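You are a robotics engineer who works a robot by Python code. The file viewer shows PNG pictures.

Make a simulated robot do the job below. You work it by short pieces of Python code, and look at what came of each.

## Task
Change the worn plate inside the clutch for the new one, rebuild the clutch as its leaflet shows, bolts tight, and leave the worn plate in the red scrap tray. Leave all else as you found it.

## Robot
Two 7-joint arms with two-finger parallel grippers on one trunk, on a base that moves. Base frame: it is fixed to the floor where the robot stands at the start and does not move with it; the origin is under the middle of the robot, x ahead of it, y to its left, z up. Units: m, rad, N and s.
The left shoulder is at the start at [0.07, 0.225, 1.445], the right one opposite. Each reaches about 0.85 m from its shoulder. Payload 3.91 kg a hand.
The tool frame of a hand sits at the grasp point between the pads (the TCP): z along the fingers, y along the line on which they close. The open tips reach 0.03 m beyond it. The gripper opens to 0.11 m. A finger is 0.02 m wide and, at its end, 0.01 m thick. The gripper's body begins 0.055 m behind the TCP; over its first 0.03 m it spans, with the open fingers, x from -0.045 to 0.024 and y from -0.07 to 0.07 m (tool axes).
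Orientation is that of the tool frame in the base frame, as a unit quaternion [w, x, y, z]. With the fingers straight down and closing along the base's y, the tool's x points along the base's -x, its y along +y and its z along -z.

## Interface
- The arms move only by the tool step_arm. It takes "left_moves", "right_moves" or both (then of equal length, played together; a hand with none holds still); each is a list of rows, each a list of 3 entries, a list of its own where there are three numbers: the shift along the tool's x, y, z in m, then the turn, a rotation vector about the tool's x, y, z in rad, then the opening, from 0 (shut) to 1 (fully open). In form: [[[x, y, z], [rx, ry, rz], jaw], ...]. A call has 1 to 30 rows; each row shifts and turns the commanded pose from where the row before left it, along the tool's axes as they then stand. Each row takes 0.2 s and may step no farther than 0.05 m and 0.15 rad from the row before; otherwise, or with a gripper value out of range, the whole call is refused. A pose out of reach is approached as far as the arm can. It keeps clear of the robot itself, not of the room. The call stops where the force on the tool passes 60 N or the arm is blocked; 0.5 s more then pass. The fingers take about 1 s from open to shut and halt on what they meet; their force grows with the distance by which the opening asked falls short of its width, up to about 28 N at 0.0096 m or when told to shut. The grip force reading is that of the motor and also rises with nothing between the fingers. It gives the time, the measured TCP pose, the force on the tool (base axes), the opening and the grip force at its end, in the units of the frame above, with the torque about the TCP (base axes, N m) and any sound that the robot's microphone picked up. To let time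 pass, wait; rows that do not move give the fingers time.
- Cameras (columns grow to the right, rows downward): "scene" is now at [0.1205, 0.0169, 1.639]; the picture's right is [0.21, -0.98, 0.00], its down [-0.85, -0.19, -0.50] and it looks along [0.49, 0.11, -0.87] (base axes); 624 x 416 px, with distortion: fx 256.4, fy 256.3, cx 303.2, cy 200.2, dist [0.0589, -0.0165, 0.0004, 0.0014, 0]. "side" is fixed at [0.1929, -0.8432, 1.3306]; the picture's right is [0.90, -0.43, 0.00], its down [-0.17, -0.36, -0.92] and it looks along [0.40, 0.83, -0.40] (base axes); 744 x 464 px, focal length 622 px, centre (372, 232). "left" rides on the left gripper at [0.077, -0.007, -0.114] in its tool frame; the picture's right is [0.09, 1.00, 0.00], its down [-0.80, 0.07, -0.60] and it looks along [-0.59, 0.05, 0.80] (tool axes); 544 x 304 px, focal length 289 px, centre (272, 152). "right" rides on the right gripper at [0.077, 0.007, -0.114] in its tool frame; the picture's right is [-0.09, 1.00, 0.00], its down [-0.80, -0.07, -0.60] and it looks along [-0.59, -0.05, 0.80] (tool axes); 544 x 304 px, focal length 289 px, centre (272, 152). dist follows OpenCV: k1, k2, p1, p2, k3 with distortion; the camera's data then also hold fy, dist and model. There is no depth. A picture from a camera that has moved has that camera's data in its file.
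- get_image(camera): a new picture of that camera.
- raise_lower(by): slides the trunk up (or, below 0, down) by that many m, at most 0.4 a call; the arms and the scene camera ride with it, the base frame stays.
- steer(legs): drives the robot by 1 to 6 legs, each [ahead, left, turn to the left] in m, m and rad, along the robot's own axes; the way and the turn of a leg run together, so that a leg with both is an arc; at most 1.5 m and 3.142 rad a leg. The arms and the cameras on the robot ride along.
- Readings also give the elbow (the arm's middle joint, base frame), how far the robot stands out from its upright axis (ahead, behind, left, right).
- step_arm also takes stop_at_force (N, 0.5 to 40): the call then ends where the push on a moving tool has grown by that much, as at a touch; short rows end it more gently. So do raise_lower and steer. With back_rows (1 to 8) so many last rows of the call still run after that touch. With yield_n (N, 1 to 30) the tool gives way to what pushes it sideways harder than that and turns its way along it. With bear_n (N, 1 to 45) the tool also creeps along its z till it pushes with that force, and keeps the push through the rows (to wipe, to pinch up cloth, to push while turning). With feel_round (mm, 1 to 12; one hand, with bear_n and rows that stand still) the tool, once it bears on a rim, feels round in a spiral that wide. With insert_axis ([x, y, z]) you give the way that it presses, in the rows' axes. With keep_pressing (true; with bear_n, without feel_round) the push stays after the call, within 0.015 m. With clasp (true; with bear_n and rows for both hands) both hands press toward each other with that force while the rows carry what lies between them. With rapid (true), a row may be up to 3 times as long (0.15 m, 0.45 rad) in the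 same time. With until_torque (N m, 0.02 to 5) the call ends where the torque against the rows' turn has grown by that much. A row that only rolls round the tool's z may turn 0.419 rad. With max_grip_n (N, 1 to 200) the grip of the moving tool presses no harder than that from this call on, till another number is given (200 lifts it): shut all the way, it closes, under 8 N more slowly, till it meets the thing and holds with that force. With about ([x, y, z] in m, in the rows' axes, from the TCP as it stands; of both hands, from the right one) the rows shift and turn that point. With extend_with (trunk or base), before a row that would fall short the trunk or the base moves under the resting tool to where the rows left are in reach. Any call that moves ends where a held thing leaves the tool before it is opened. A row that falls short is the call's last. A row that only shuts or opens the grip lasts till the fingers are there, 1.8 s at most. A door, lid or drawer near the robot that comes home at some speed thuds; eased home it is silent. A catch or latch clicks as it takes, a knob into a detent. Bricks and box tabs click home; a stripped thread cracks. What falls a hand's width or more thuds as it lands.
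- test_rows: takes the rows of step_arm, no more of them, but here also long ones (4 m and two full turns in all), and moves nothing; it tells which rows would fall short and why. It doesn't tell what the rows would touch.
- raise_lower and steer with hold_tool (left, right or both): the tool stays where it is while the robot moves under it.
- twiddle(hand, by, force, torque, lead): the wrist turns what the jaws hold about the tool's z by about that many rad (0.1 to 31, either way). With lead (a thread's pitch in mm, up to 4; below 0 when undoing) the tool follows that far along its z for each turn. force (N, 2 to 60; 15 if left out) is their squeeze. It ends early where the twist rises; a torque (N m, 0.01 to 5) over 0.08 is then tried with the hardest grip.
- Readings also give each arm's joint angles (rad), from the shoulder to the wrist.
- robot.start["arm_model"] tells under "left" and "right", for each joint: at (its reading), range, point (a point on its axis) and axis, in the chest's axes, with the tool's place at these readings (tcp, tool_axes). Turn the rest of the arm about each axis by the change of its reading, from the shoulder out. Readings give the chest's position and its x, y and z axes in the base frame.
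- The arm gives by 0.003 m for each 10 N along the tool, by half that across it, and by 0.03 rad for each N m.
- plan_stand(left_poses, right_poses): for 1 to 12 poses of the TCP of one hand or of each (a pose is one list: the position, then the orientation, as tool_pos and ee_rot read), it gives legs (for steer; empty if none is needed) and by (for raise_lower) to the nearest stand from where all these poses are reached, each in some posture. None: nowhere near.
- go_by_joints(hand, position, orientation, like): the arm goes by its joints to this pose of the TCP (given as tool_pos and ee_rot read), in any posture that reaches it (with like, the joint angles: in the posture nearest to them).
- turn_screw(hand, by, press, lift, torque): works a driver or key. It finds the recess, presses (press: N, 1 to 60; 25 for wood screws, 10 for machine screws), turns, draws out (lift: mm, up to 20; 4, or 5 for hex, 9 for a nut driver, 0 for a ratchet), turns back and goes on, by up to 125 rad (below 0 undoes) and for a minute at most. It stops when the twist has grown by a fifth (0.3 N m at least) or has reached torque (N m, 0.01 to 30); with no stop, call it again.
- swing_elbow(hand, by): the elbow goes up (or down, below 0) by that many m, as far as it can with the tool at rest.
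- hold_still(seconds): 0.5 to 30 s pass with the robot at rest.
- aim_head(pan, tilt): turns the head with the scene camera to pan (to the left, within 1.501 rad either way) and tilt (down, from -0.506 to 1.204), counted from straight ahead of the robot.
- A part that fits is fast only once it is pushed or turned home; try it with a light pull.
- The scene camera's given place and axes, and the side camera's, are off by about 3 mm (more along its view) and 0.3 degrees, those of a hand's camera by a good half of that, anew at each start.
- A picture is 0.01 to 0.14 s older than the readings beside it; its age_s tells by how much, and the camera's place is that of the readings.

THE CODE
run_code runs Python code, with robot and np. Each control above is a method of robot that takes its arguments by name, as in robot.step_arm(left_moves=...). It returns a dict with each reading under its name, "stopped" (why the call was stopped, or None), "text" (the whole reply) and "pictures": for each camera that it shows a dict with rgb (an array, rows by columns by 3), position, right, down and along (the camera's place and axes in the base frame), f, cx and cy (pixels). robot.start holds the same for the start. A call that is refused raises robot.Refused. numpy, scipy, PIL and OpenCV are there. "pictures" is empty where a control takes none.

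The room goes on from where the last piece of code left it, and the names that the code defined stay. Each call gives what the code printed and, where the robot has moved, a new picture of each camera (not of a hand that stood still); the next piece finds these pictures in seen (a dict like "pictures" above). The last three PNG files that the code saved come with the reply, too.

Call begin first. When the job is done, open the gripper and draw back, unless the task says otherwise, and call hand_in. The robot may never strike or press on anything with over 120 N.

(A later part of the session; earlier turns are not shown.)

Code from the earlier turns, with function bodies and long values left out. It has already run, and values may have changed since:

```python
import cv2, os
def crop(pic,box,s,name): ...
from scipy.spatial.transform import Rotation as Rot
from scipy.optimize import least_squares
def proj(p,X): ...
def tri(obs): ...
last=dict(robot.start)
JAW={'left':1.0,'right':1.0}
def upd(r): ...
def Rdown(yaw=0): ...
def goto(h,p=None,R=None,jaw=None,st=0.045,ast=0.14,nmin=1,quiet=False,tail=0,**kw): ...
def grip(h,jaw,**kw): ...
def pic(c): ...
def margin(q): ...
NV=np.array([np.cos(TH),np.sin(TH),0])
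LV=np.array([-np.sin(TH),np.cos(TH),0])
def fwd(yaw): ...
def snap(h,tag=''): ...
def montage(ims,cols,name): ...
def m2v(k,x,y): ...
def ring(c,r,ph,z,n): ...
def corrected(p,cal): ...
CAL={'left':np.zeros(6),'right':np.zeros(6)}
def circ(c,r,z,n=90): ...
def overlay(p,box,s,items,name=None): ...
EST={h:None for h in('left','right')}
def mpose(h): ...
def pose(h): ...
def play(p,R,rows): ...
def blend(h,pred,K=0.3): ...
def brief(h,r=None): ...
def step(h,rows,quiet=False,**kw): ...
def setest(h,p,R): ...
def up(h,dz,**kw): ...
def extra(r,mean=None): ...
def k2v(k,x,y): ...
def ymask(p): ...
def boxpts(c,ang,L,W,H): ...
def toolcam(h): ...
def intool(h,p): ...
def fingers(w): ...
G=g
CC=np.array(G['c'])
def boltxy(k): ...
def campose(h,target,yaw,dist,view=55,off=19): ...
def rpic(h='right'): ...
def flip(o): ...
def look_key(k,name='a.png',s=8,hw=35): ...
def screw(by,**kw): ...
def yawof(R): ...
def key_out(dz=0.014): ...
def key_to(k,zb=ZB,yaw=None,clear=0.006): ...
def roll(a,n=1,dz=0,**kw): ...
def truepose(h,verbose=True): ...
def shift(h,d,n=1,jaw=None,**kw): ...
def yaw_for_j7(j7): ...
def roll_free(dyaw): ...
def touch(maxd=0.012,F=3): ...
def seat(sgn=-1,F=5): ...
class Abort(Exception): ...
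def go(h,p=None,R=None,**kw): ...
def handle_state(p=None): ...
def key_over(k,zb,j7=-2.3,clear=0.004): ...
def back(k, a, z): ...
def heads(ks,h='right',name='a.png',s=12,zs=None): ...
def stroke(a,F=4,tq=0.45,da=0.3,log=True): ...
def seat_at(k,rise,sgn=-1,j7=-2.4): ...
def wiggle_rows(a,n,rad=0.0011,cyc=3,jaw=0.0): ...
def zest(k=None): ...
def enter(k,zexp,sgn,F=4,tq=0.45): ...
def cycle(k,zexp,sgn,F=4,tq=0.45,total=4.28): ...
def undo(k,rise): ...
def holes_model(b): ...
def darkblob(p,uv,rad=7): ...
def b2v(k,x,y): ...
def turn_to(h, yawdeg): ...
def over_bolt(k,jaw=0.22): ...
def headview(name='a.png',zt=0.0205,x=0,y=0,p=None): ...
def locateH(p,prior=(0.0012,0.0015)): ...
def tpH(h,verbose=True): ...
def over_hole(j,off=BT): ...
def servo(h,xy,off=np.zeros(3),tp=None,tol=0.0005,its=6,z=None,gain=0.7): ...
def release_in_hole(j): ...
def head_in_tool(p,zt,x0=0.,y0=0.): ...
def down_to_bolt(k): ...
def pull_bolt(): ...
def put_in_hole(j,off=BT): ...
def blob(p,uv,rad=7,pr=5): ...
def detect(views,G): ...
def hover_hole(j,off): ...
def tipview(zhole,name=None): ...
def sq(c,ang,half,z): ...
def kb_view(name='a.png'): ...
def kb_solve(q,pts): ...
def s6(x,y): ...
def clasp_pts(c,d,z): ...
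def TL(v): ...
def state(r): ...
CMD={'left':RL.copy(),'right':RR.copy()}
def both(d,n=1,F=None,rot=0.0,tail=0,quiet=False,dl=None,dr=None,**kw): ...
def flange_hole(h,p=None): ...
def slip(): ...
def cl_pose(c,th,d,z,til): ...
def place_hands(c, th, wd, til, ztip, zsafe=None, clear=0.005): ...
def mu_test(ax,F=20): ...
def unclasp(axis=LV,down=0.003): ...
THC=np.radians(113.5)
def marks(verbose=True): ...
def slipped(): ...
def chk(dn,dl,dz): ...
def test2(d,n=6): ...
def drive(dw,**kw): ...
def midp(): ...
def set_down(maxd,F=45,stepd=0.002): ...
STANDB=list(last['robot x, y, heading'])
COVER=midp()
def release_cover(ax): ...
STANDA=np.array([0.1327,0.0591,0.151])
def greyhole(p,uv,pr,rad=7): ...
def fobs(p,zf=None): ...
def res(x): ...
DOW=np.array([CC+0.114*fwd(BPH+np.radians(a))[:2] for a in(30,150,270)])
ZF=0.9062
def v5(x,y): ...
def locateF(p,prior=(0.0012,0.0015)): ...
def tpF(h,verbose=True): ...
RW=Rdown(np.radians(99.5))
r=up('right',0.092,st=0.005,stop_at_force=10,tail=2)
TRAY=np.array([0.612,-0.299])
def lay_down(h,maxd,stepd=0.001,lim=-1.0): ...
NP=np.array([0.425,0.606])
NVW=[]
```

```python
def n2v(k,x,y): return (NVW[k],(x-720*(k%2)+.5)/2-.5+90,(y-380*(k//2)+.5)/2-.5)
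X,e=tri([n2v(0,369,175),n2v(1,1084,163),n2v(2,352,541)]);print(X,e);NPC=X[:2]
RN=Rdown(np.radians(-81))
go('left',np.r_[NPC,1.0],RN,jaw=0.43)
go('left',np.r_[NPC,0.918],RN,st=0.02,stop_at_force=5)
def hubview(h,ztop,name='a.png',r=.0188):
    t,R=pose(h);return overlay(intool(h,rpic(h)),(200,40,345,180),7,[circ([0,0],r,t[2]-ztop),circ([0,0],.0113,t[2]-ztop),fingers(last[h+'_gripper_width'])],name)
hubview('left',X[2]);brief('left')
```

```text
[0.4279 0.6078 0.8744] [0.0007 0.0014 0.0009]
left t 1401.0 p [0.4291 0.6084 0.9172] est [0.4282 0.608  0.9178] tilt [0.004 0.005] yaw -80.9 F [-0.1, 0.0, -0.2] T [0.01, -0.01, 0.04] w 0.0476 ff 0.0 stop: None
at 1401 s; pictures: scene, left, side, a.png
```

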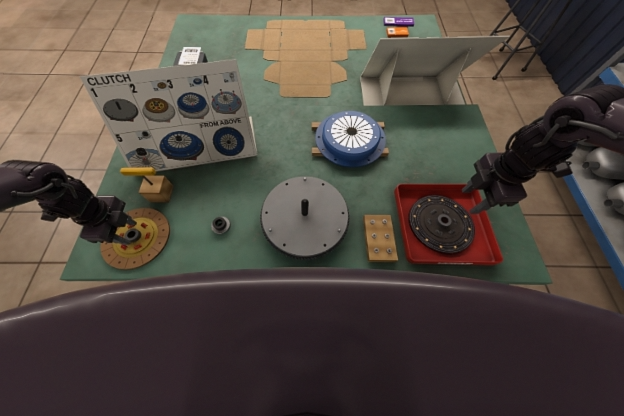

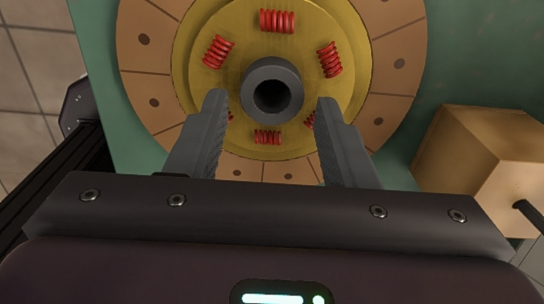

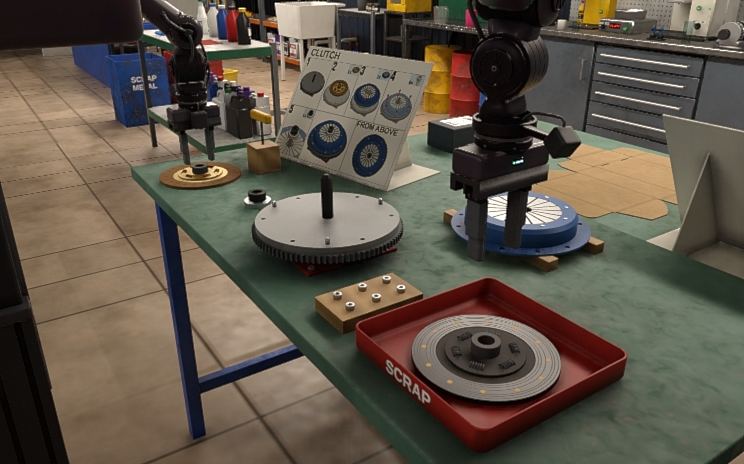

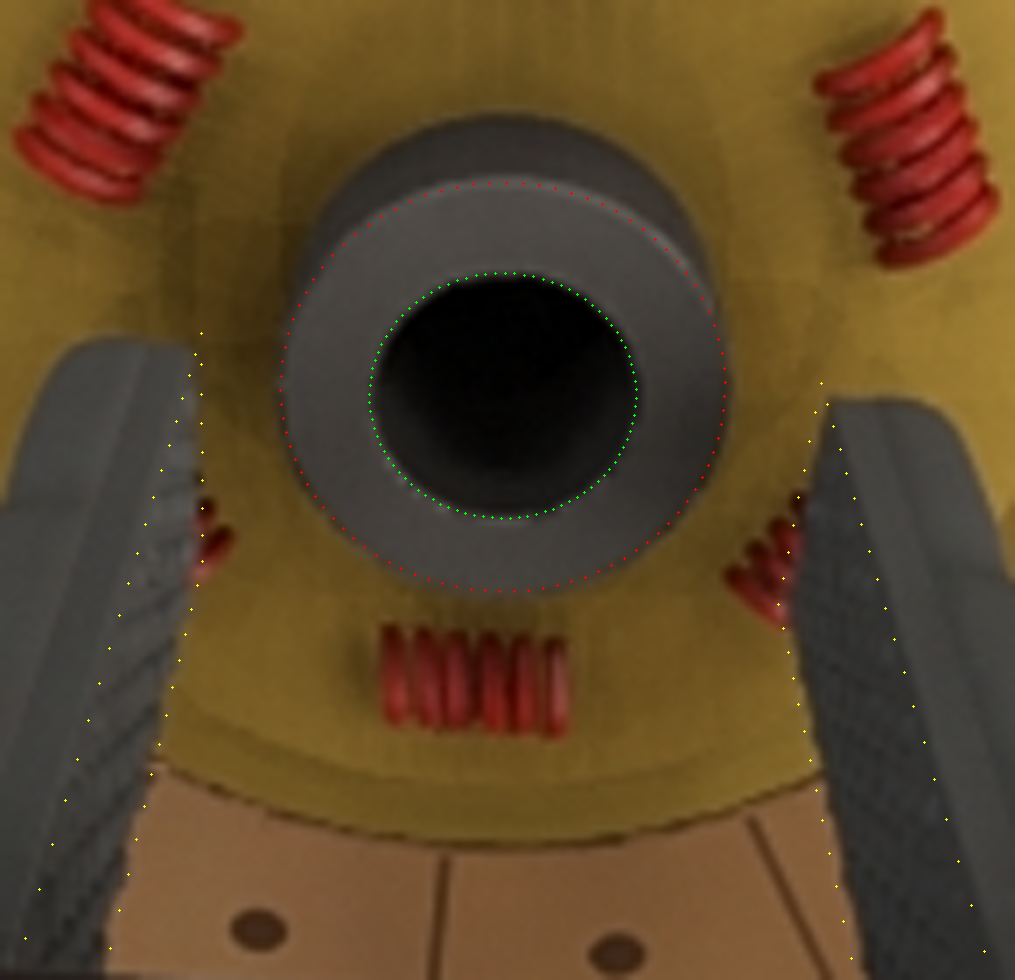

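```python
r=goto('left',np.r_[pose('left')[0][:2],0.8975],RN,st=0.004,stop_at_force=4)
o1=hubview('left',0.8765,None)
grip('left',0.0,max_grip_n=200)
ZN=pose('left')[0][2]
r=up('left',0.015,st=0.002,stop_at_force=20,tail=3)
q=intool('left',rpic('left'))
o2=overlay(q,(200,40,345,180),7,[circ([0,0],.0188,ZN-0.8765),circ([0,0],.0113,ZN-0.8765)])
montage([o1[150:900,150:850],o2[150:900,150:850]],2,'a.png')
```

```text
left t 1403.3 p [0.4294 0.6085 0.8972] est [0.4286 0.6082 0.8974] tilt [0.006 0.008] yaw -80.9 F [1.0, -0.8, -0.2] T [0.01, -0.02, 0.04] w 0.0476 ff 0.0 stop: None
left t 1404.4 p [0.4276 0.6083 0.8974] est [0.4285 0.6082 0.8974] tilt [0.003 0.   ] yaw -81.1 F [-0.2, 1.8, -0.2] T [0.02, -0.02, -0.01] w 0.0376 ff 28.1 stop: None
   >> left_mean force: [-0.34, 0.66, 0.06] | right_mean force: [0.15, 0.1, 0.04]
left t 1407.4 p [0.4304 0.6068 0.9128] est [0.4291 0.6078 0.9125] tilt [ 0.    -0.003] yaw -81.1 F [-0.9, -0.2, -8.6] T [0.01, 0.04, -0.01] w 0.0376 ff 27.8 stop: None
   >> left_mean force: [-0.25, -0.33, -8.3] | right_mean force: [-0.06, 0.11, -0.06]
at 1407 s; pictures: scene, left, side, a.png
```

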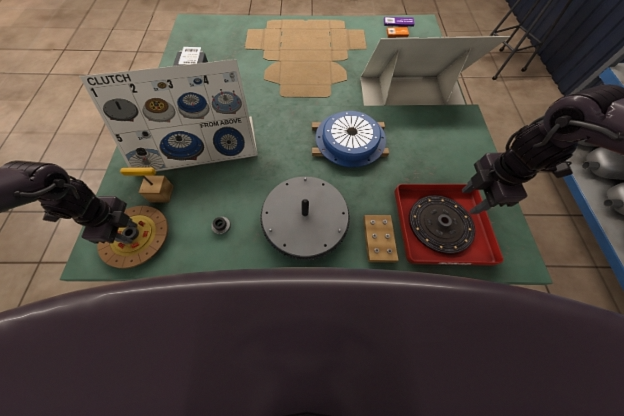

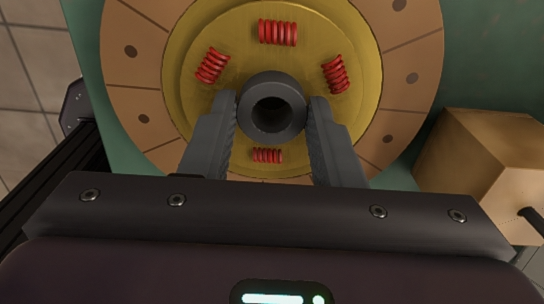

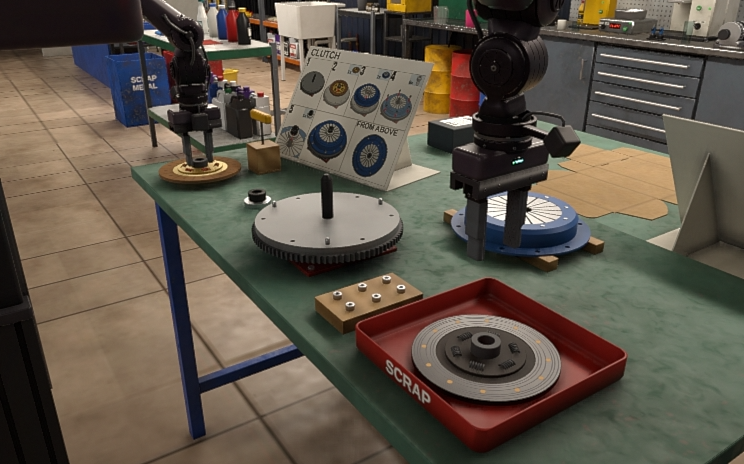

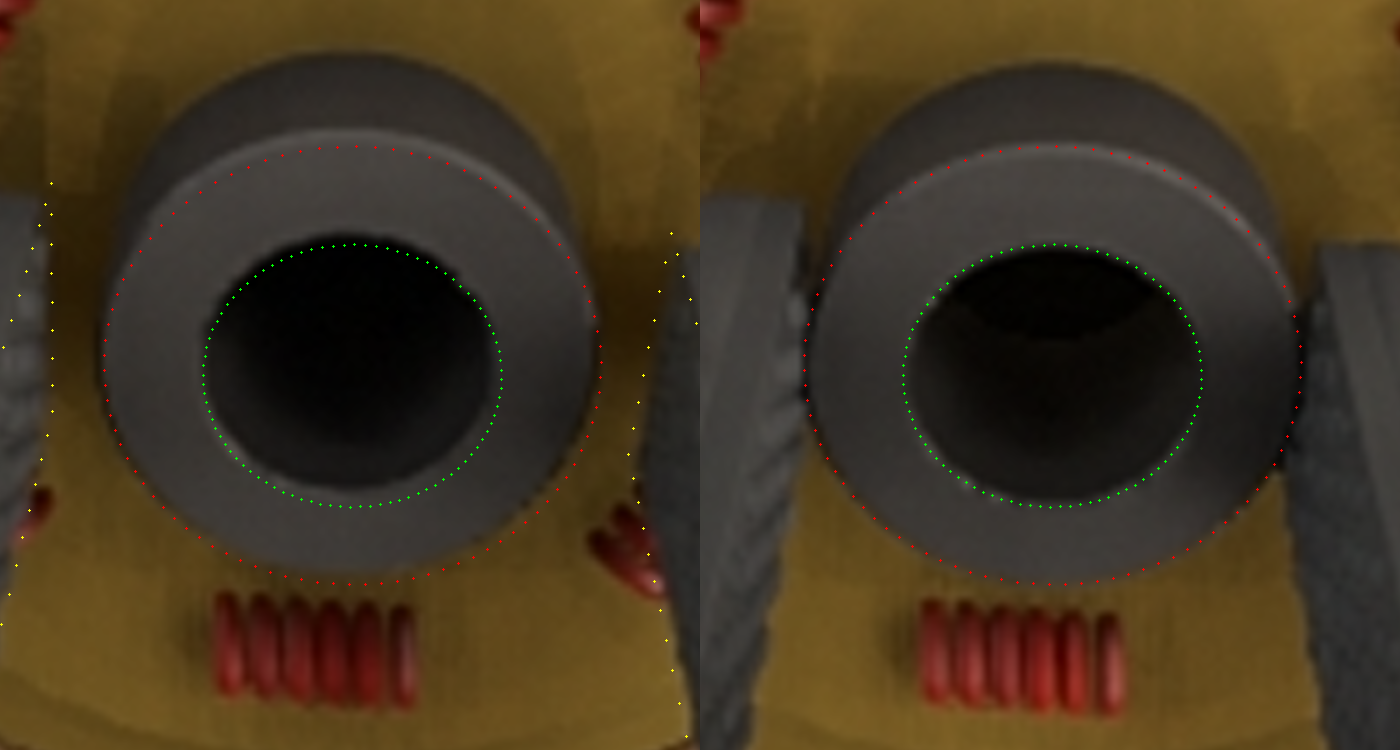

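```python
up('left',1.062-pose('left')[0][2],st=0.012,quiet=True)
go('left',np.r_[CC,1.062],RN,st=0.015)
go('left',np.r_[CC,1.040],RN,st=0.006,stop_at_force=4)
PO=np.array([0,0,0.046])
w=servo('left',CC,PO,tpF,its=4)
brief('left')
crop(pic('side'),(260,100,400,260),7,'a.png')
```

```text
servo left 0:[2.7 0.3 0. ] z 1.0383
left t 1421.2 p [0.5567 0.1159 1.0397] est [0.5583 0.1163 1.0399] tilt [0. 0.] yaw -81.1 F [0.3, -0.4, -7.9] T [-0.04, -0.02, 0.03] w 0.0376 ff 27.3 stop: None
at 1421 s; pictures: scene, left, side, a.png
```

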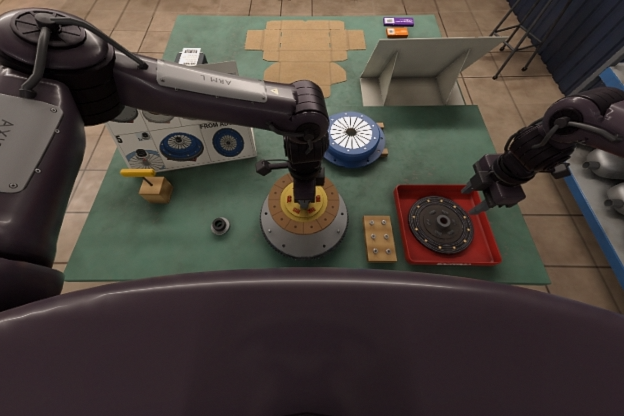

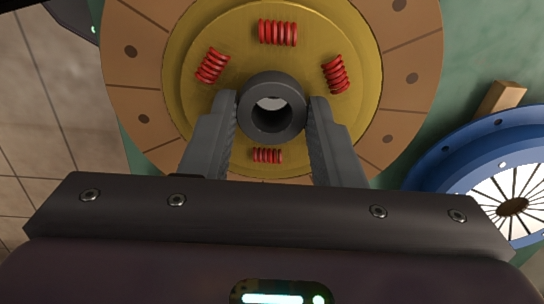

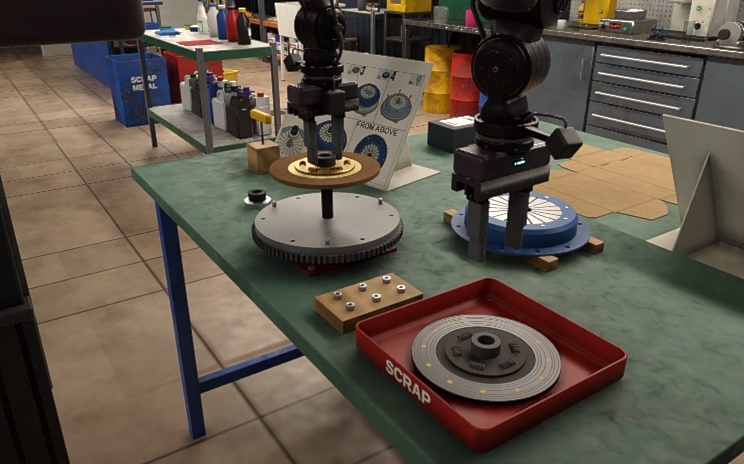

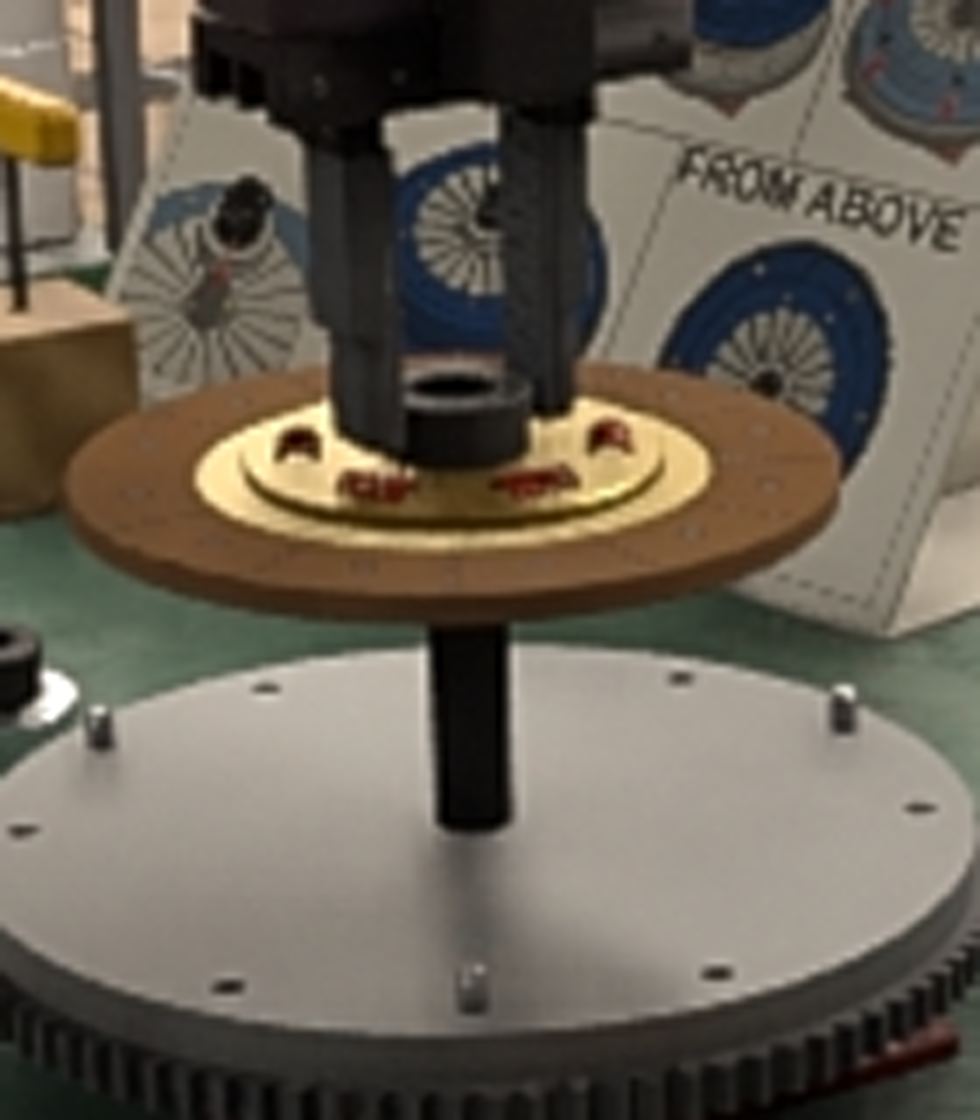

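```python
shift('left',[0.0018,0.0003,0],quiet=True)
def feed(h,zend,W,stepd=0.002,fz_lim=5,k=0.00012,every=3):
    i=0
    while pose(h)[0][2]>zend+1e-4:
        F=np.array(last[h+'_force']);lat=np.where(np.abs(F[:2])>1.5,F[:2]*k,0)
        dz=min(stepd,pose(h)[0][2]-zend)
        r=shift(h,np.r_[lat,-dz],quiet=True);F=np.array(last[h+'_force'])
        if i%every==0 or F[2]+W>fz_lim: print('  ',last[h+'_tool_pos'],'F',F,'T',last[h+'_ft_torque'])
        i+=1
        if F[2]+W>fz_lim or r['stopped']: return False
    return True
ok=feed('left',1.005,8.2)
if ok: ok=feed('left',0.958,8.2,stepd=0.004)
print(ok);brief('left')
```

```text
[0.5601, 0.1169, 1.0368] F [ 1.   0.7 -7.5] T [0.0, -0.04, 0.03]
   [0.56, 0.1159, 1.0314] F [ 1.3 -0.5 -8. ] T [0.01, 0.01, 0.0]
   [0.559, 0.1171, 1.0263] F [ 0.2  0.1 -8. ] T [-0.02, 0.0, 0.01]
   [0.5595, 0.117, 1.021] F [ 0.1 -0.9 -8. ] T [-0.08, -0.02, 0.04]
   [0.5583, 0.1163, 1.0143] F [-0.4 -1.2 -8.3] T [0.02, 0.02, 0.01]
   [0.5591, 0.1167, 1.0083] F [-0.9 -0.7 -8.1] T [0.0, 0.03, 0.03]
   [0.558, 0.1167, 0.9989] F [ 0.4 -0.8 -8.5] T [-0.07, -0.01, 0.0]
   [0.5595, 0.1173, 0.9892] F [-0.3 -0.3 -8. ] T [0.0, 0.0, 0.0]
   [0.5577, 0.117, 0.9761] F [ 0.8 -0.2 -8.2] T [-0.03, -0.03, -0.01]
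   [0.5588, 0.116, 0.9653] F [ 0.1 -1.  -7.5] T [-0.07, -0.01, 0.0]
True
left t 1439.7 p [0.5581 0.1162 0.9577] est [0.5585 0.116  0.9579] tilt [0. 0.] yaw -80.9 F [-0.2, 0.8, -7.9] T [0.02, 0.01, 0.01] w 0.0376 ff 27.9 stop: None
at 1440 s; pictures: scene, left, side
```

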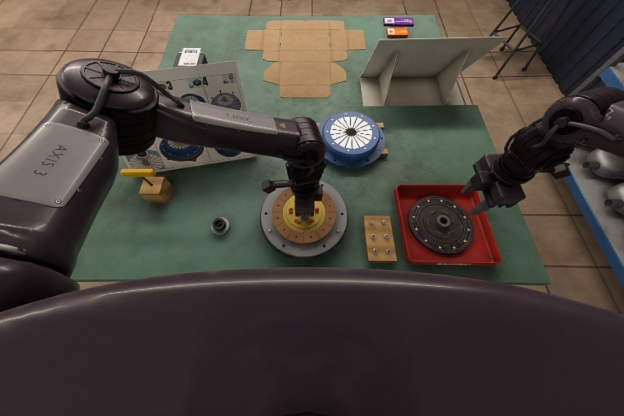

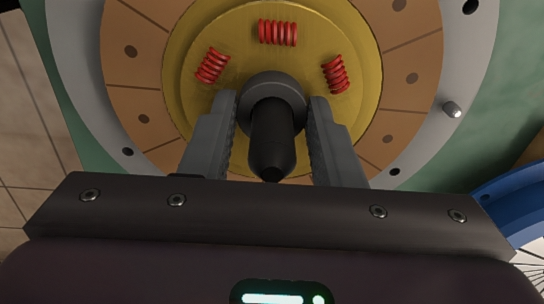

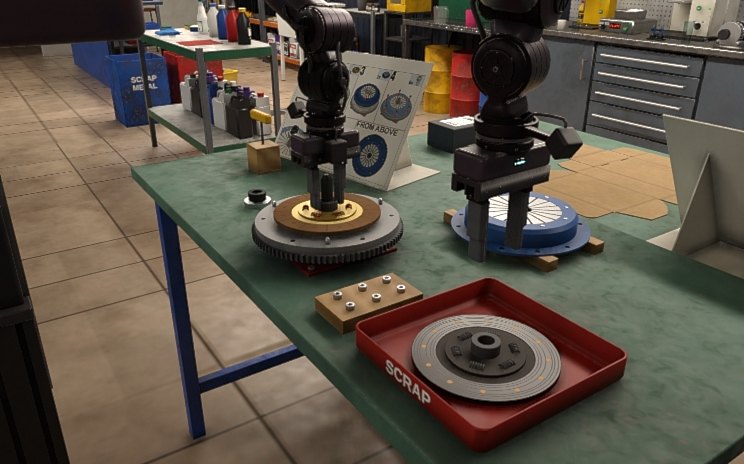

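```python
ok=lay_down('left',0.014,lim=5.0)
if ok:
    up('left',0.0012,quiet=True);grip('left',0.45,quiet=True);up('left',0.10,st=0.02,quiet=True)
    go('left',np.r_[CC+0.13*LV[:2],1.06],RN,jaw=1.0)
crop(pic('side'),(240,160,420,290),7,'a.png')
```

```text
left t 1444.3 p [0.5604 0.1165 0.9533] est [0.5601 0.1165 0.9514] tilt [0. 0.] yaw -80.9 F [-0.8, 0.7, 7.2] T [-0.03, 0.06, -0.01] w 0.0376 ff 28.4 stop: None
at 1450 s; pictures: scene, left, side, a.png
```

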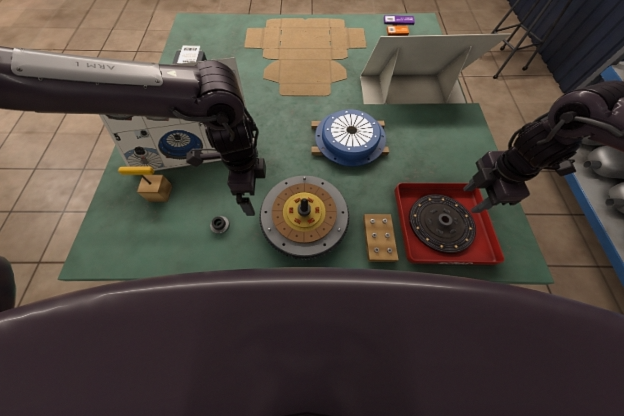

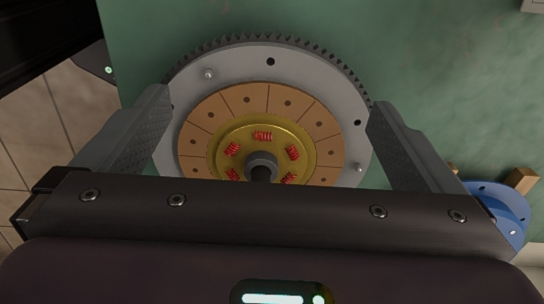

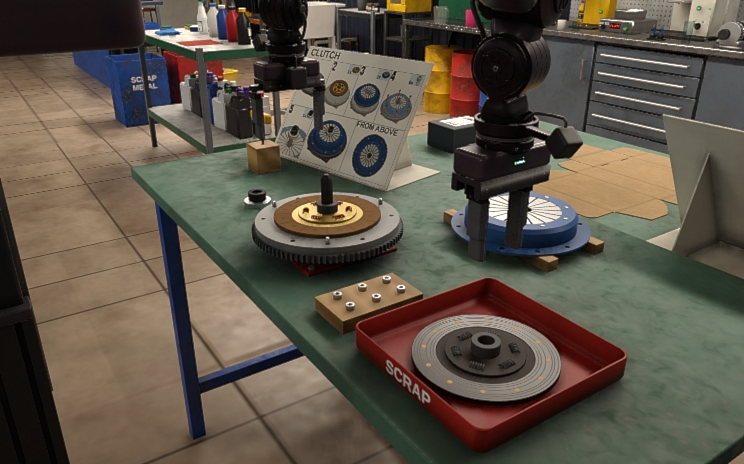

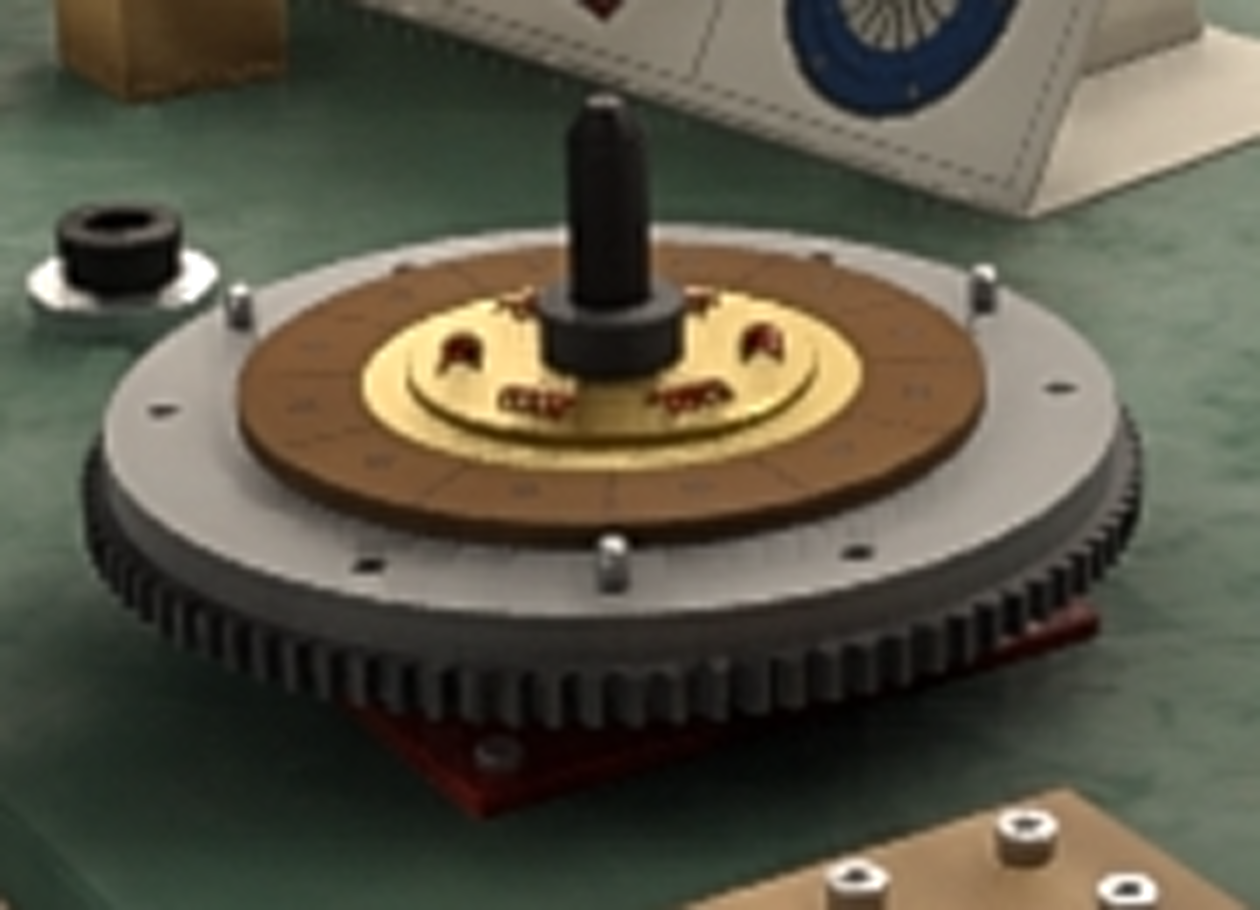

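```python
a,Ra,b,Rb,ax=cl_pose(CC+0.03*NV[:2]-0.03*LV[:2],THC,0.12,1.07,0.09)
go('left',a,Ra,jaw=1.0);go('right',b,Rb,jaw=1.0);CMD['left']=Ra.copy();CMD['right']=Rb.copy()
r=drive(np.array(STANDB[:2])-np.array(last['robot x, y, heading'][:2]))
dz=1.366-last['chest position'][2];print(dz)
r=upd(robot.raise_lower(by=float(dz)))
for h in EST: EST[h]=mpose(h)
CV=[]
G2=dict(G);G2['c']=COVER[:2].copy();G2['rz']=G['rz']-(ZF-0.870)
for d,z in((0.075,1.02),(0.10,0.99)):
    a,Ra,b,Rb,ax=cl_pose(COVER,THC,d+0.025,z,0.09)
    go('left',a,Ra);go('right',b,Rb);CV+=[snap('left'),snap('right')]
def fit_cover(views,G2):
    for it in range(2):
        ob=detect(views,G2)
        def res(x):
            pts=ring(x[:2],G['rr'],x[2],x[3],9);D=x[4:].reshape(-1,6);vs=[corrected(corrected(v,CAL[v['hand']]),d) for v,d in zip(views,D)]
            return np.r_[np.ravel([(proj(vs[k],pts[j])-c)/0.25 for k,_,j,c in ob]),(D/np.array([.0008]*3+[.001]*3)).ravel()]
        s=least_squares(res,np.r_[G2['c'],G2['rph'],G2['rz'],np.zeros(6*len(views))],x_scale=1e-3,loss='soft_l1')
        G2=dict(G2);G2['c']=s.x[:2];G2['rph']=s.x[2];G2['rz']=s.x[3]
        print(len(ob),s.x[:4],'dphase deg',np.degrees(s.x[2]-G['rph']),'rms',0.25*np.sqrt((s.fun[:2*len(ob)]**2).mean()))
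    return G2
G2=fit_cover(CV,G2)
```

```text
base [0.3299, -0.033, 0.154]
t 1455.9 mid [0.7916 0.0025 1.0682] L-R(n,l,z) [-0.0618  0.2337  0.0015] tiltL [ 0.023 -0.088] tiltR [-0.017  0.083] w 0.1097 0.1102
   FL [ 0.2 -0.6 -0.4] FR [0.8 0.5 0.2] TL [-0.03 -0.05  0.  ] TR [ 0.04 -0.02  0.02] 
-0.052999999999999936
19 [ 0.8939 -0.0004  1.7044  0.9078] dphase deg -0.7692131182806384 rms 0.0746406544553603
19 [ 0.8939 -0.0004  1.7044  0.9078] dphase deg -0.7692131195917394 rms 0.07464065438744527
at 1464 s; pictures: scene, right, left, side
```

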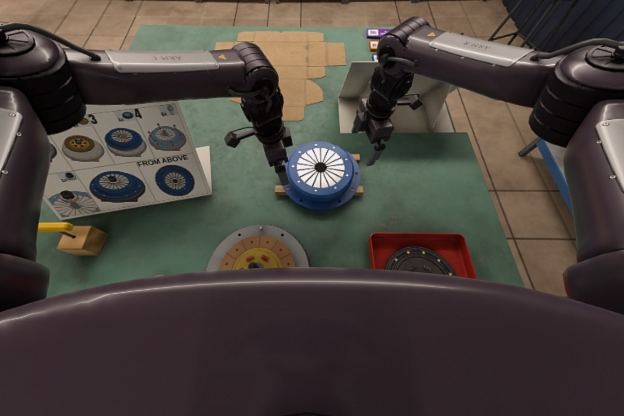

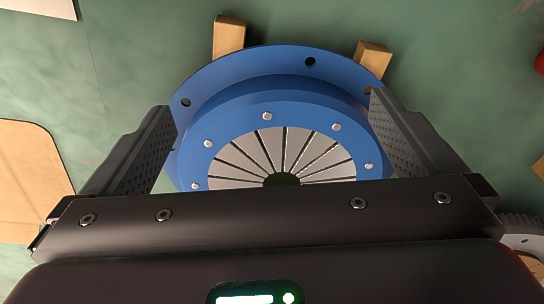

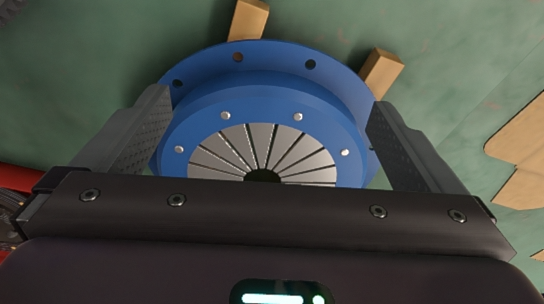

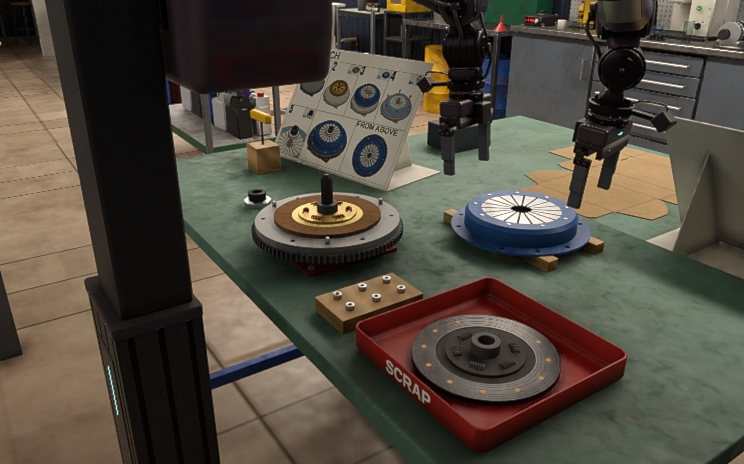

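```python
DZC=G2['rz']-G['rz'];DPH=G2['rph']-G['rph']
ax=place_hands(G2['c'],THC+DPH,0.11,0.09,0.9148+DZC)
both(None,2,dl=-0.004*ax,dr=0.004*ax,quiet=True)
r=both([0,0,0],1,F=45,tail=9);marks()
r=both([0,0,0.013],13,F=45,tail=3);marks()
print(last['left_joint angles'],last['right_joint angles'])
```

```text
t 1476.0 mid [0.8945 0.0013 0.909 ] L-R(n,l,z) [-0.0457  0.1838 -0.0001] tiltL [-0.002 -0.02 ] tiltR [0.    0.021] w 0.11 0.1102
   FL [-18.6  41.6  11.3] FR [ 11.9 -42.8   0.9] TL [ 1.1   0.52 -0.46] TR [-1.29 -0.3   0.79] 
   >> left_mean force: [-17.55, 27.58, 8.09] | right_mean force: [14.32, -30.21, 1.3]
   marks {'left': [(200.1, 161.5), (312.2, 161.6)], 'right': [(257.7, 158.3), (364.0, 173.4)]}
t 1479.5 mid [ 0.8952 -0.0004  0.9116] L-R(n,l,z) [-0.044   0.1849 -0.0032] tiltL [-0.004 -0.019] tiltR [-0.002  0.013] w 0.11 0.1103
   FL [-13.4  42.7 -13.1] FR [ 13.4 -42.1 -15.6] TL [ 1.01  0.26 -0.93] TR [-1.48 -0.43  0.28] 
   >> left_mean force: [-19.87, 40.76, -12.31] | right_mean force: [19.69, -40.85, -16.04]
   marks {'left': [(200.6, 160.9), (312.8, 160.8)], 'right': [(257.7, 158.3), (363.9, 173.4)]}
[1.396, 0.105, -2.014, 1.047, -1.065, 0.075, 1.227] [1.342, 0.281, -1.878, 0.925, -1.133, 0.047, 0.457]
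at 1480 s; pictures: scene, right, left, side
```

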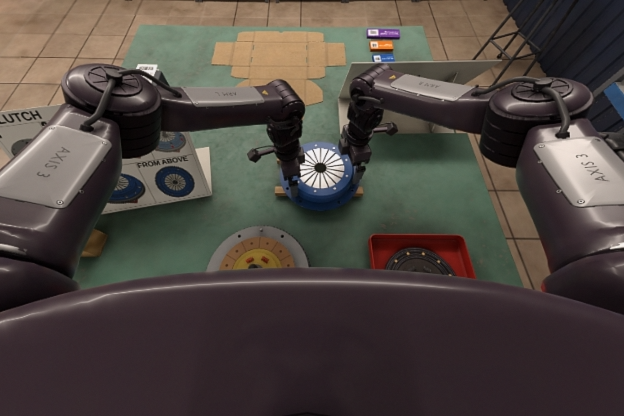

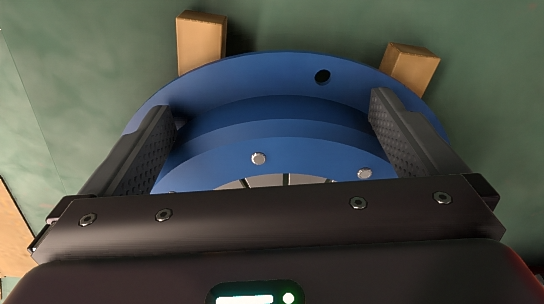

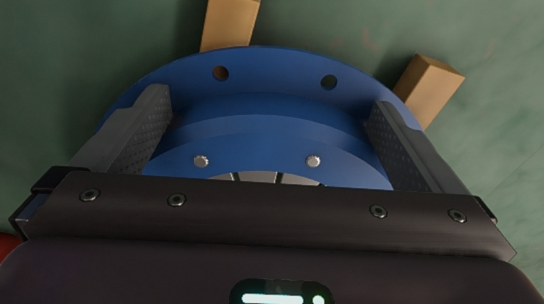

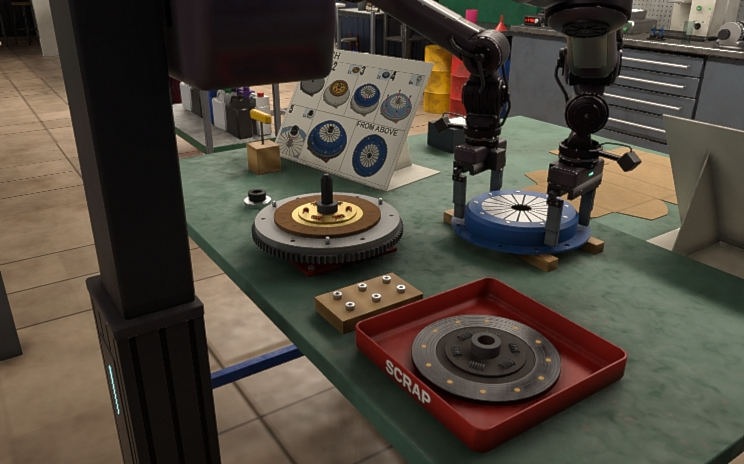

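```python
def twist(rl,rr,F=45,n=3,tail=2):
    rows={}
    for h,a in(('left',rl),('right',rr)):
        R=CMD[h];w=R.T@np.array([0,0,a/n]);rows[h+'_moves']=[[[0,0,0],[float(x) for x in w],JAW[h]]]*n+[[[0,0,0],[0,0,0],JAW[h]]]*tail
        CMD[h]=Rot.from_euler('z',a).as_matrix()@R
    pr,Rr=mpose('right');mid=midp()
    r=upd(robot.step_arm(**rows,clasp=True,bear_n=F,about=[float(x) for x in CMD['right'].T@(mid-pr)]))
    for h in EST: EST[h]=mpose(h)
    state(r);return r
twist(-0.012,0.006);marks()
r=both([0,0,0],1,F=37,tail=8);marks()
r=both([0,0,0],1,F=45,tail=5);M0=marks()
```

```text
t 1481.0 mid [0.8948 0.0006 0.911 ] L-R(n,l,z) [-0.0426  0.1835 -0.0009] tiltL [-0.005 -0.017] tiltR [-0.005  0.013] w 0.11 0.1103
   FL [-12.9  43.1 -12.5] FR [ 13.4 -43.9 -16.3] TL [ 1.06  0.31 -0.71] TR [-1.46 -0.4   0.18] 
   >> left_mean force: [-19.21, 40.52, -12.57] | right_mean force: [19.09, -40.7, -15.9]
   marks {'left': [(200.6, 160.7), (312.8, 160.7)], 'right': [(257.7, 158.2), (364.0, 173.3)]}
t 1483.0 mid [0.8954 0.0009 0.9117] L-R(n,l,z) [-0.0449  0.1833 -0.0016] tiltL [-0.001 -0.021] tiltR [-0.007  0.022] w 0.11 0.1103
   FL [-10.4  35.3 -13.5] FR [ 10.5 -35.2 -14.4] TL [ 1.07  0.23 -0.48] TR [-1.18 -0.31  0.18] 
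   >> left_mean force: [-15.89, 34.38, -13.74] | right_mean force: [15.85, -34.41, -15.09]
   marks {'left': [(201.2, 160.5), (313.0, 160.5)], 'right': [(257.7, 158.6), (363.7, 173.5)]}
t 1484.4 mid [0.8958 0.0007 0.9113] L-R(n,l,z) [-0.0441  0.1833 -0.0014] tiltL [-0.002 -0.017] tiltR [-0.005  0.013] w 0.11 0.1103
   FL [-14.1  43.2 -11.5] FR [ 12.9 -42.3 -15.9] TL [ 1.05  0.26 -0.67] TR [-1.46 -0.39  0.09] 
   >> left_mean force: [-18.66, 39.2, -12.62] | right_mean force: [18.68, -39.22, -15.91]
   marks {'left': [(201.0, 160.4), (312.9, 160.4)], 'right': [(257.7, 157.8), (364.0, 173.1)]}
at 1484 s; pictures: scene, side
```

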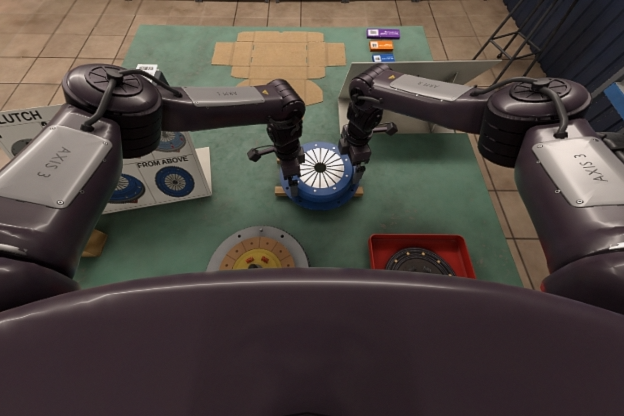

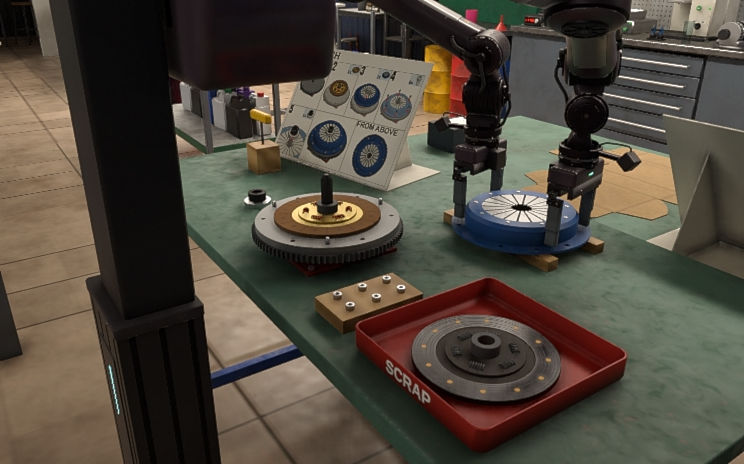

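```python
test2([[0,0,0.131]])
for dz,n in((0.02,10),(0.055,16),(0.056,16)):
    r=both([0,0,dz],n,F=45,tail=1);d=slipped()
    if r['stopped'] or d>2 or 'out of reach' in r['text']: print('STOP',d);break
print(last['left_joint angles'],last['right_joint angles'])
```

```text
every row is in reach
t 1487.0 mid [0.8955 0.0008 0.9324] L-R(n,l,z) [-0.0444  0.1847 -0.0031] tiltL [-0.002 -0.014] tiltR [-0.005  0.013] w 0.11 0.1103
   FL [-13.7  44.3 -12.3] FR [ 13.2 -43.6 -17.5] TL [ 1.02  0.23 -0.68] TR [-1.47 -0.33  0.06] 
   marks {'left': [(201.1, 160.3), (313.1, 160.3)], 'right': [(257.5, 157.9), (363.9, 173.2)]}
t 1490.6 mid [0.8954 0.0004 0.986 ] L-R(n,l,z) [-0.0442  0.1855 -0.0027] tiltL [-0.002 -0.014] tiltR [-0.006  0.014] w 0.11 0.1103
   FL [-13.8  44.  -12. ] FR [ 13.2 -44.2 -16.2] TL [ 1.06  0.28 -0.67] TR [-1.5  -0.4   0.09] 
   marks {'left': [(201.3, 160.4), (313.2, 160.3)], 'right': [(257.6, 157.8), (363.9, 173.1)]}
t 1494.3 mid [ 0.8948 -0.0003  1.0428] L-R(n,l,z) [-0.0437  0.1846 -0.0027] tiltL [-0.004 -0.016] tiltR [-0.006  0.017] w 0.11 0.1103
   FL [-14.9  43.  -12.3] FR [ 14.4 -42.3 -15.8] TL [ 1.06  0.31 -0.7 ] TR [-1.44 -0.44  0.02] 
   marks {'left': [(201.4, 160.2), (313.4, 160.4)], 'right': [(257.6, 157.8), (363.7, 173.2)]}
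[1.613, 0.22, -1.854, 1.292, -1.3, 0.119, 1.307] [1.552, 0.403, -1.751, 1.173, -1.379, 0.065, 0.552]
at 1494 s; pictures: scene, right, left, side
```

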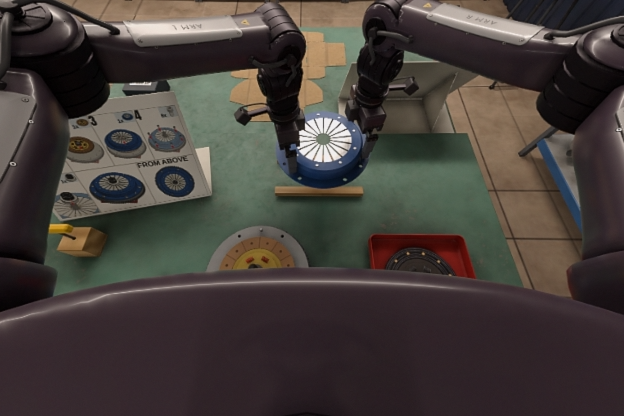

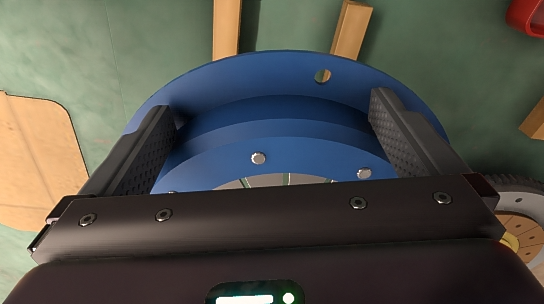

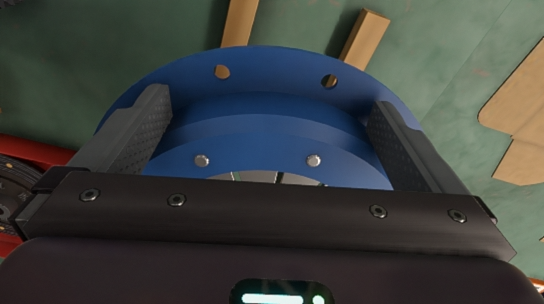

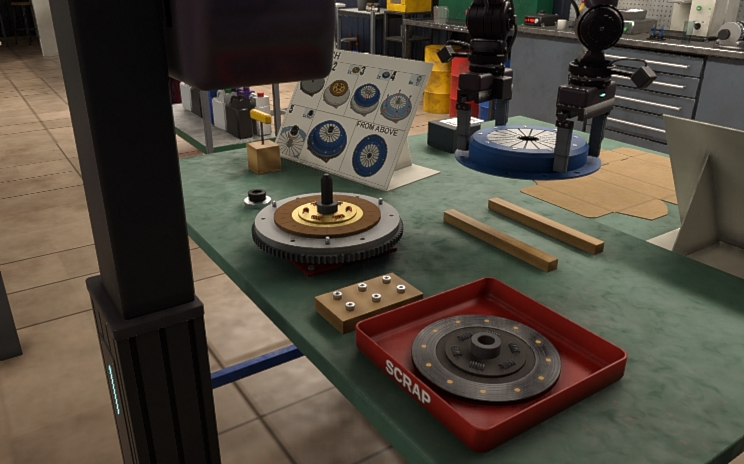

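```python
def basexy(): return np.array(last['robot x, y, heading'][:2])
r=drive((STANDA[:2]-basexy())*0.5,stop_at_force=40);d=slipped()
if not r['stopped'] and d<2:
    r=drive(STANDA[:2]-basexy(),stop_at_force=40);d=slipped()
if not r['stopped'] and d<2:
    e=np.r_[CC-midp()[:2],0];print(e);test2([e,[0,0,-0.1]])
    for i in range(2):
        r=both(e/2,12,F=45,tail=1);d=slipped()
        if r['stopped'] or d>2 or 'out of reach' in r['text']: print('STOP',d);break
print(last['left_joint angles'],last['right_joint angles'])
```

```text
base [0.2368, 0.0151, 0.152]
t 1497.0 mid [0.7977 0.0488 1.0425] L-R(n,l,z) [-0.0437  0.185  -0.0017] tiltL [-0.005 -0.014] tiltR [-0.006  0.017] w 0.11 0.1103
   FL [-13.8  42.5 -12.6] FR [ 13.4 -42.5 -15.1] TL [ 1.21  0.29 -0.64] TR [-1.43 -0.38  0.03] 
   marks {'left': [(201.2, 160.2), (313.2, 160.3)], 'right': [(257.8, 157.8), (364.0, 172.9)]}
base [0.1279, 0.0556, 0.151]
t 1500.0 mid [0.6926 0.0923 1.0436] L-R(n,l,z) [-0.0435  0.1838 -0.0017] tiltL [-0.004 -0.016] tiltR [-0.006  0.017] w 0.11 0.1103
   FL [-14.   42.2 -12.8] FR [ 13.1 -42.5 -14.7] TL [ 1.18  0.32 -0.66] TR [-1.47 -0.38  0.04] 
   marks {'left': [(201.1, 160.3), (313.2, 160.3)], 'right': [(257.7, 157.7), (363.8, 172.9)]}
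[-0.1336  0.0242  0.    ]
every row is in reach
t 1503.4 mid [0.6269 0.1044 1.0423] L-R(n,l,z) [-0.045   0.1844 -0.0009] tiltL [-0.007 -0.013] tiltR [-0.008  0.015] w 0.11 0.1103
   FL [-12.1  43.1 -12.7] FR [ 11.8 -42.6 -15.8] TL [ 1.2   0.38 -0.36] TR [-1.44 -0.43  0.13] 
   marks {'left': [(201.4, 160.3), (313.3, 160.3)], 'right': [(257.7, 157.7), (363.8, 172.9)]}
t 1506.4 mid [0.5592 0.1164 1.0438] L-R(n,l,z) [-0.046   0.183   0.0005] tiltL [-0.009 -0.013] tiltR [-0.011  0.015] w 0.11 0.1103
   FL [-10.6  42.9 -14.4] FR [ 11.3 -42.9 -14.3] TL [ 1.34  0.32 -0.09] TR [-1.38 -0.35  0.06] 
   marks {'left': [(201.5, 160.3), (313.4, 160.3)], 'right': [(257.7, 157.4), (363.8, 172.6)]}
[1.58, 0.532, -1.789, 1.92, -1.354, -0.063, 1.614] [1.484, 0.543, -1.66, 1.745, -1.438, -0.089, 0.962]
at 1506 s; pictures: scene, right, left, side
```

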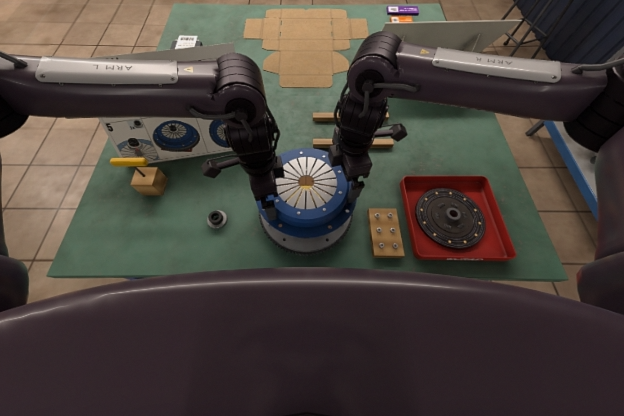

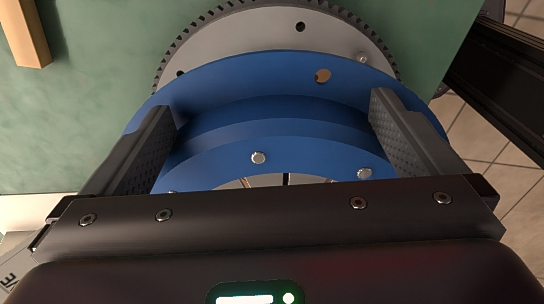

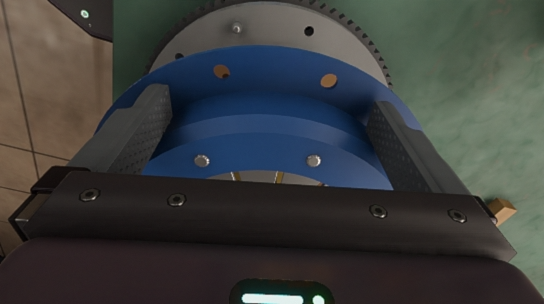

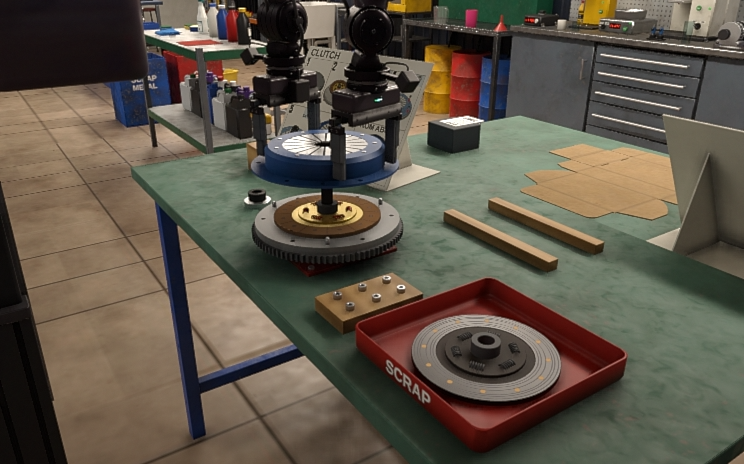

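```python
RIV0=ring([0,0],G['rr'],G['rph'],0,9)
def cover_pts(x,P_): return Rot.from_rotvec(x[3:6]).apply(P_)+np.r_[CC,G['rz']]+x[:3]
def cover_fit(show=None):
    vs=[rpic('left'),rpic('right')];m=midp()
    g=dict(G);g['c']=m[:2];g['rz']=G['rz']+m[2]-0.9445;g['rph']=G['rph']+np.arctan2(*(mpose('left')[0]-mpose('right')[0])[1::-1])-np.radians(113.2)
    rob=detect(vs,g);fo=[fobs(v) for v in vs]
    def res(x):
        ws=[corrected(fo[i][0],x[6+6*i:12+6*i]) for i in range(2)];pts=cover_pts(x,RIV0)
        o=[(proj(ws[k],pts[j])-c)/0.25 for k,_,j,c in rob]+[(proj(ws[i],np.r_[boltxy(k),ZF])-c)/0.25 for i in range(2) for k,c,_ in fo[i][1]]
        return np.r_[np.ravel(o),(x[6:].reshape(2,6)/np.array([.001]*3+[.0012]*3)).ravel()]
    s=least_squares(res,np.r_[m[:2]-CC,m[2]-0.9445,np.zeros(15)],x_scale=1e-3,loss='soft_l1');x=s.x
    print('cover: rivets',len(rob),'holes',[len(f[1]) for f in fo],'off mm',(x[:3]*1000).round(1),'rot mrad',(x[3:6]*1000).round(1),'cost %.1f'%s.cost)
    if show:
        ims=[]
        for i in range(2):
            w=corrected(fo[i][0],x[6+6*i:12+6*i])
            fh=np.vstack([cover_pts(x,circ(np.array(d)-CC,.0045,0.9103-G['rz'],16)) for d in list(DOW)+[boltxy(k) for k in range(6)]])
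            dw=np.vstack([circ(d,.002,0.919,8) for d in DOW]+[circ(boltxy(k),.004,ZF,14) for k in range(6)])
            ims.append(overlay(w,(170,0,390,110),6,[fh,dw]))
        montage(ims,1,show)
    return x[:6]
x=cover_fit('a.png')
```

```text
cover: rivets 4 holes [1, 1] off mm [ 0.  -0.  97.5] rot mrad [ -7.4  10.7 -25.3] cost 1.8
at 1506 s; pictures: a.png
```

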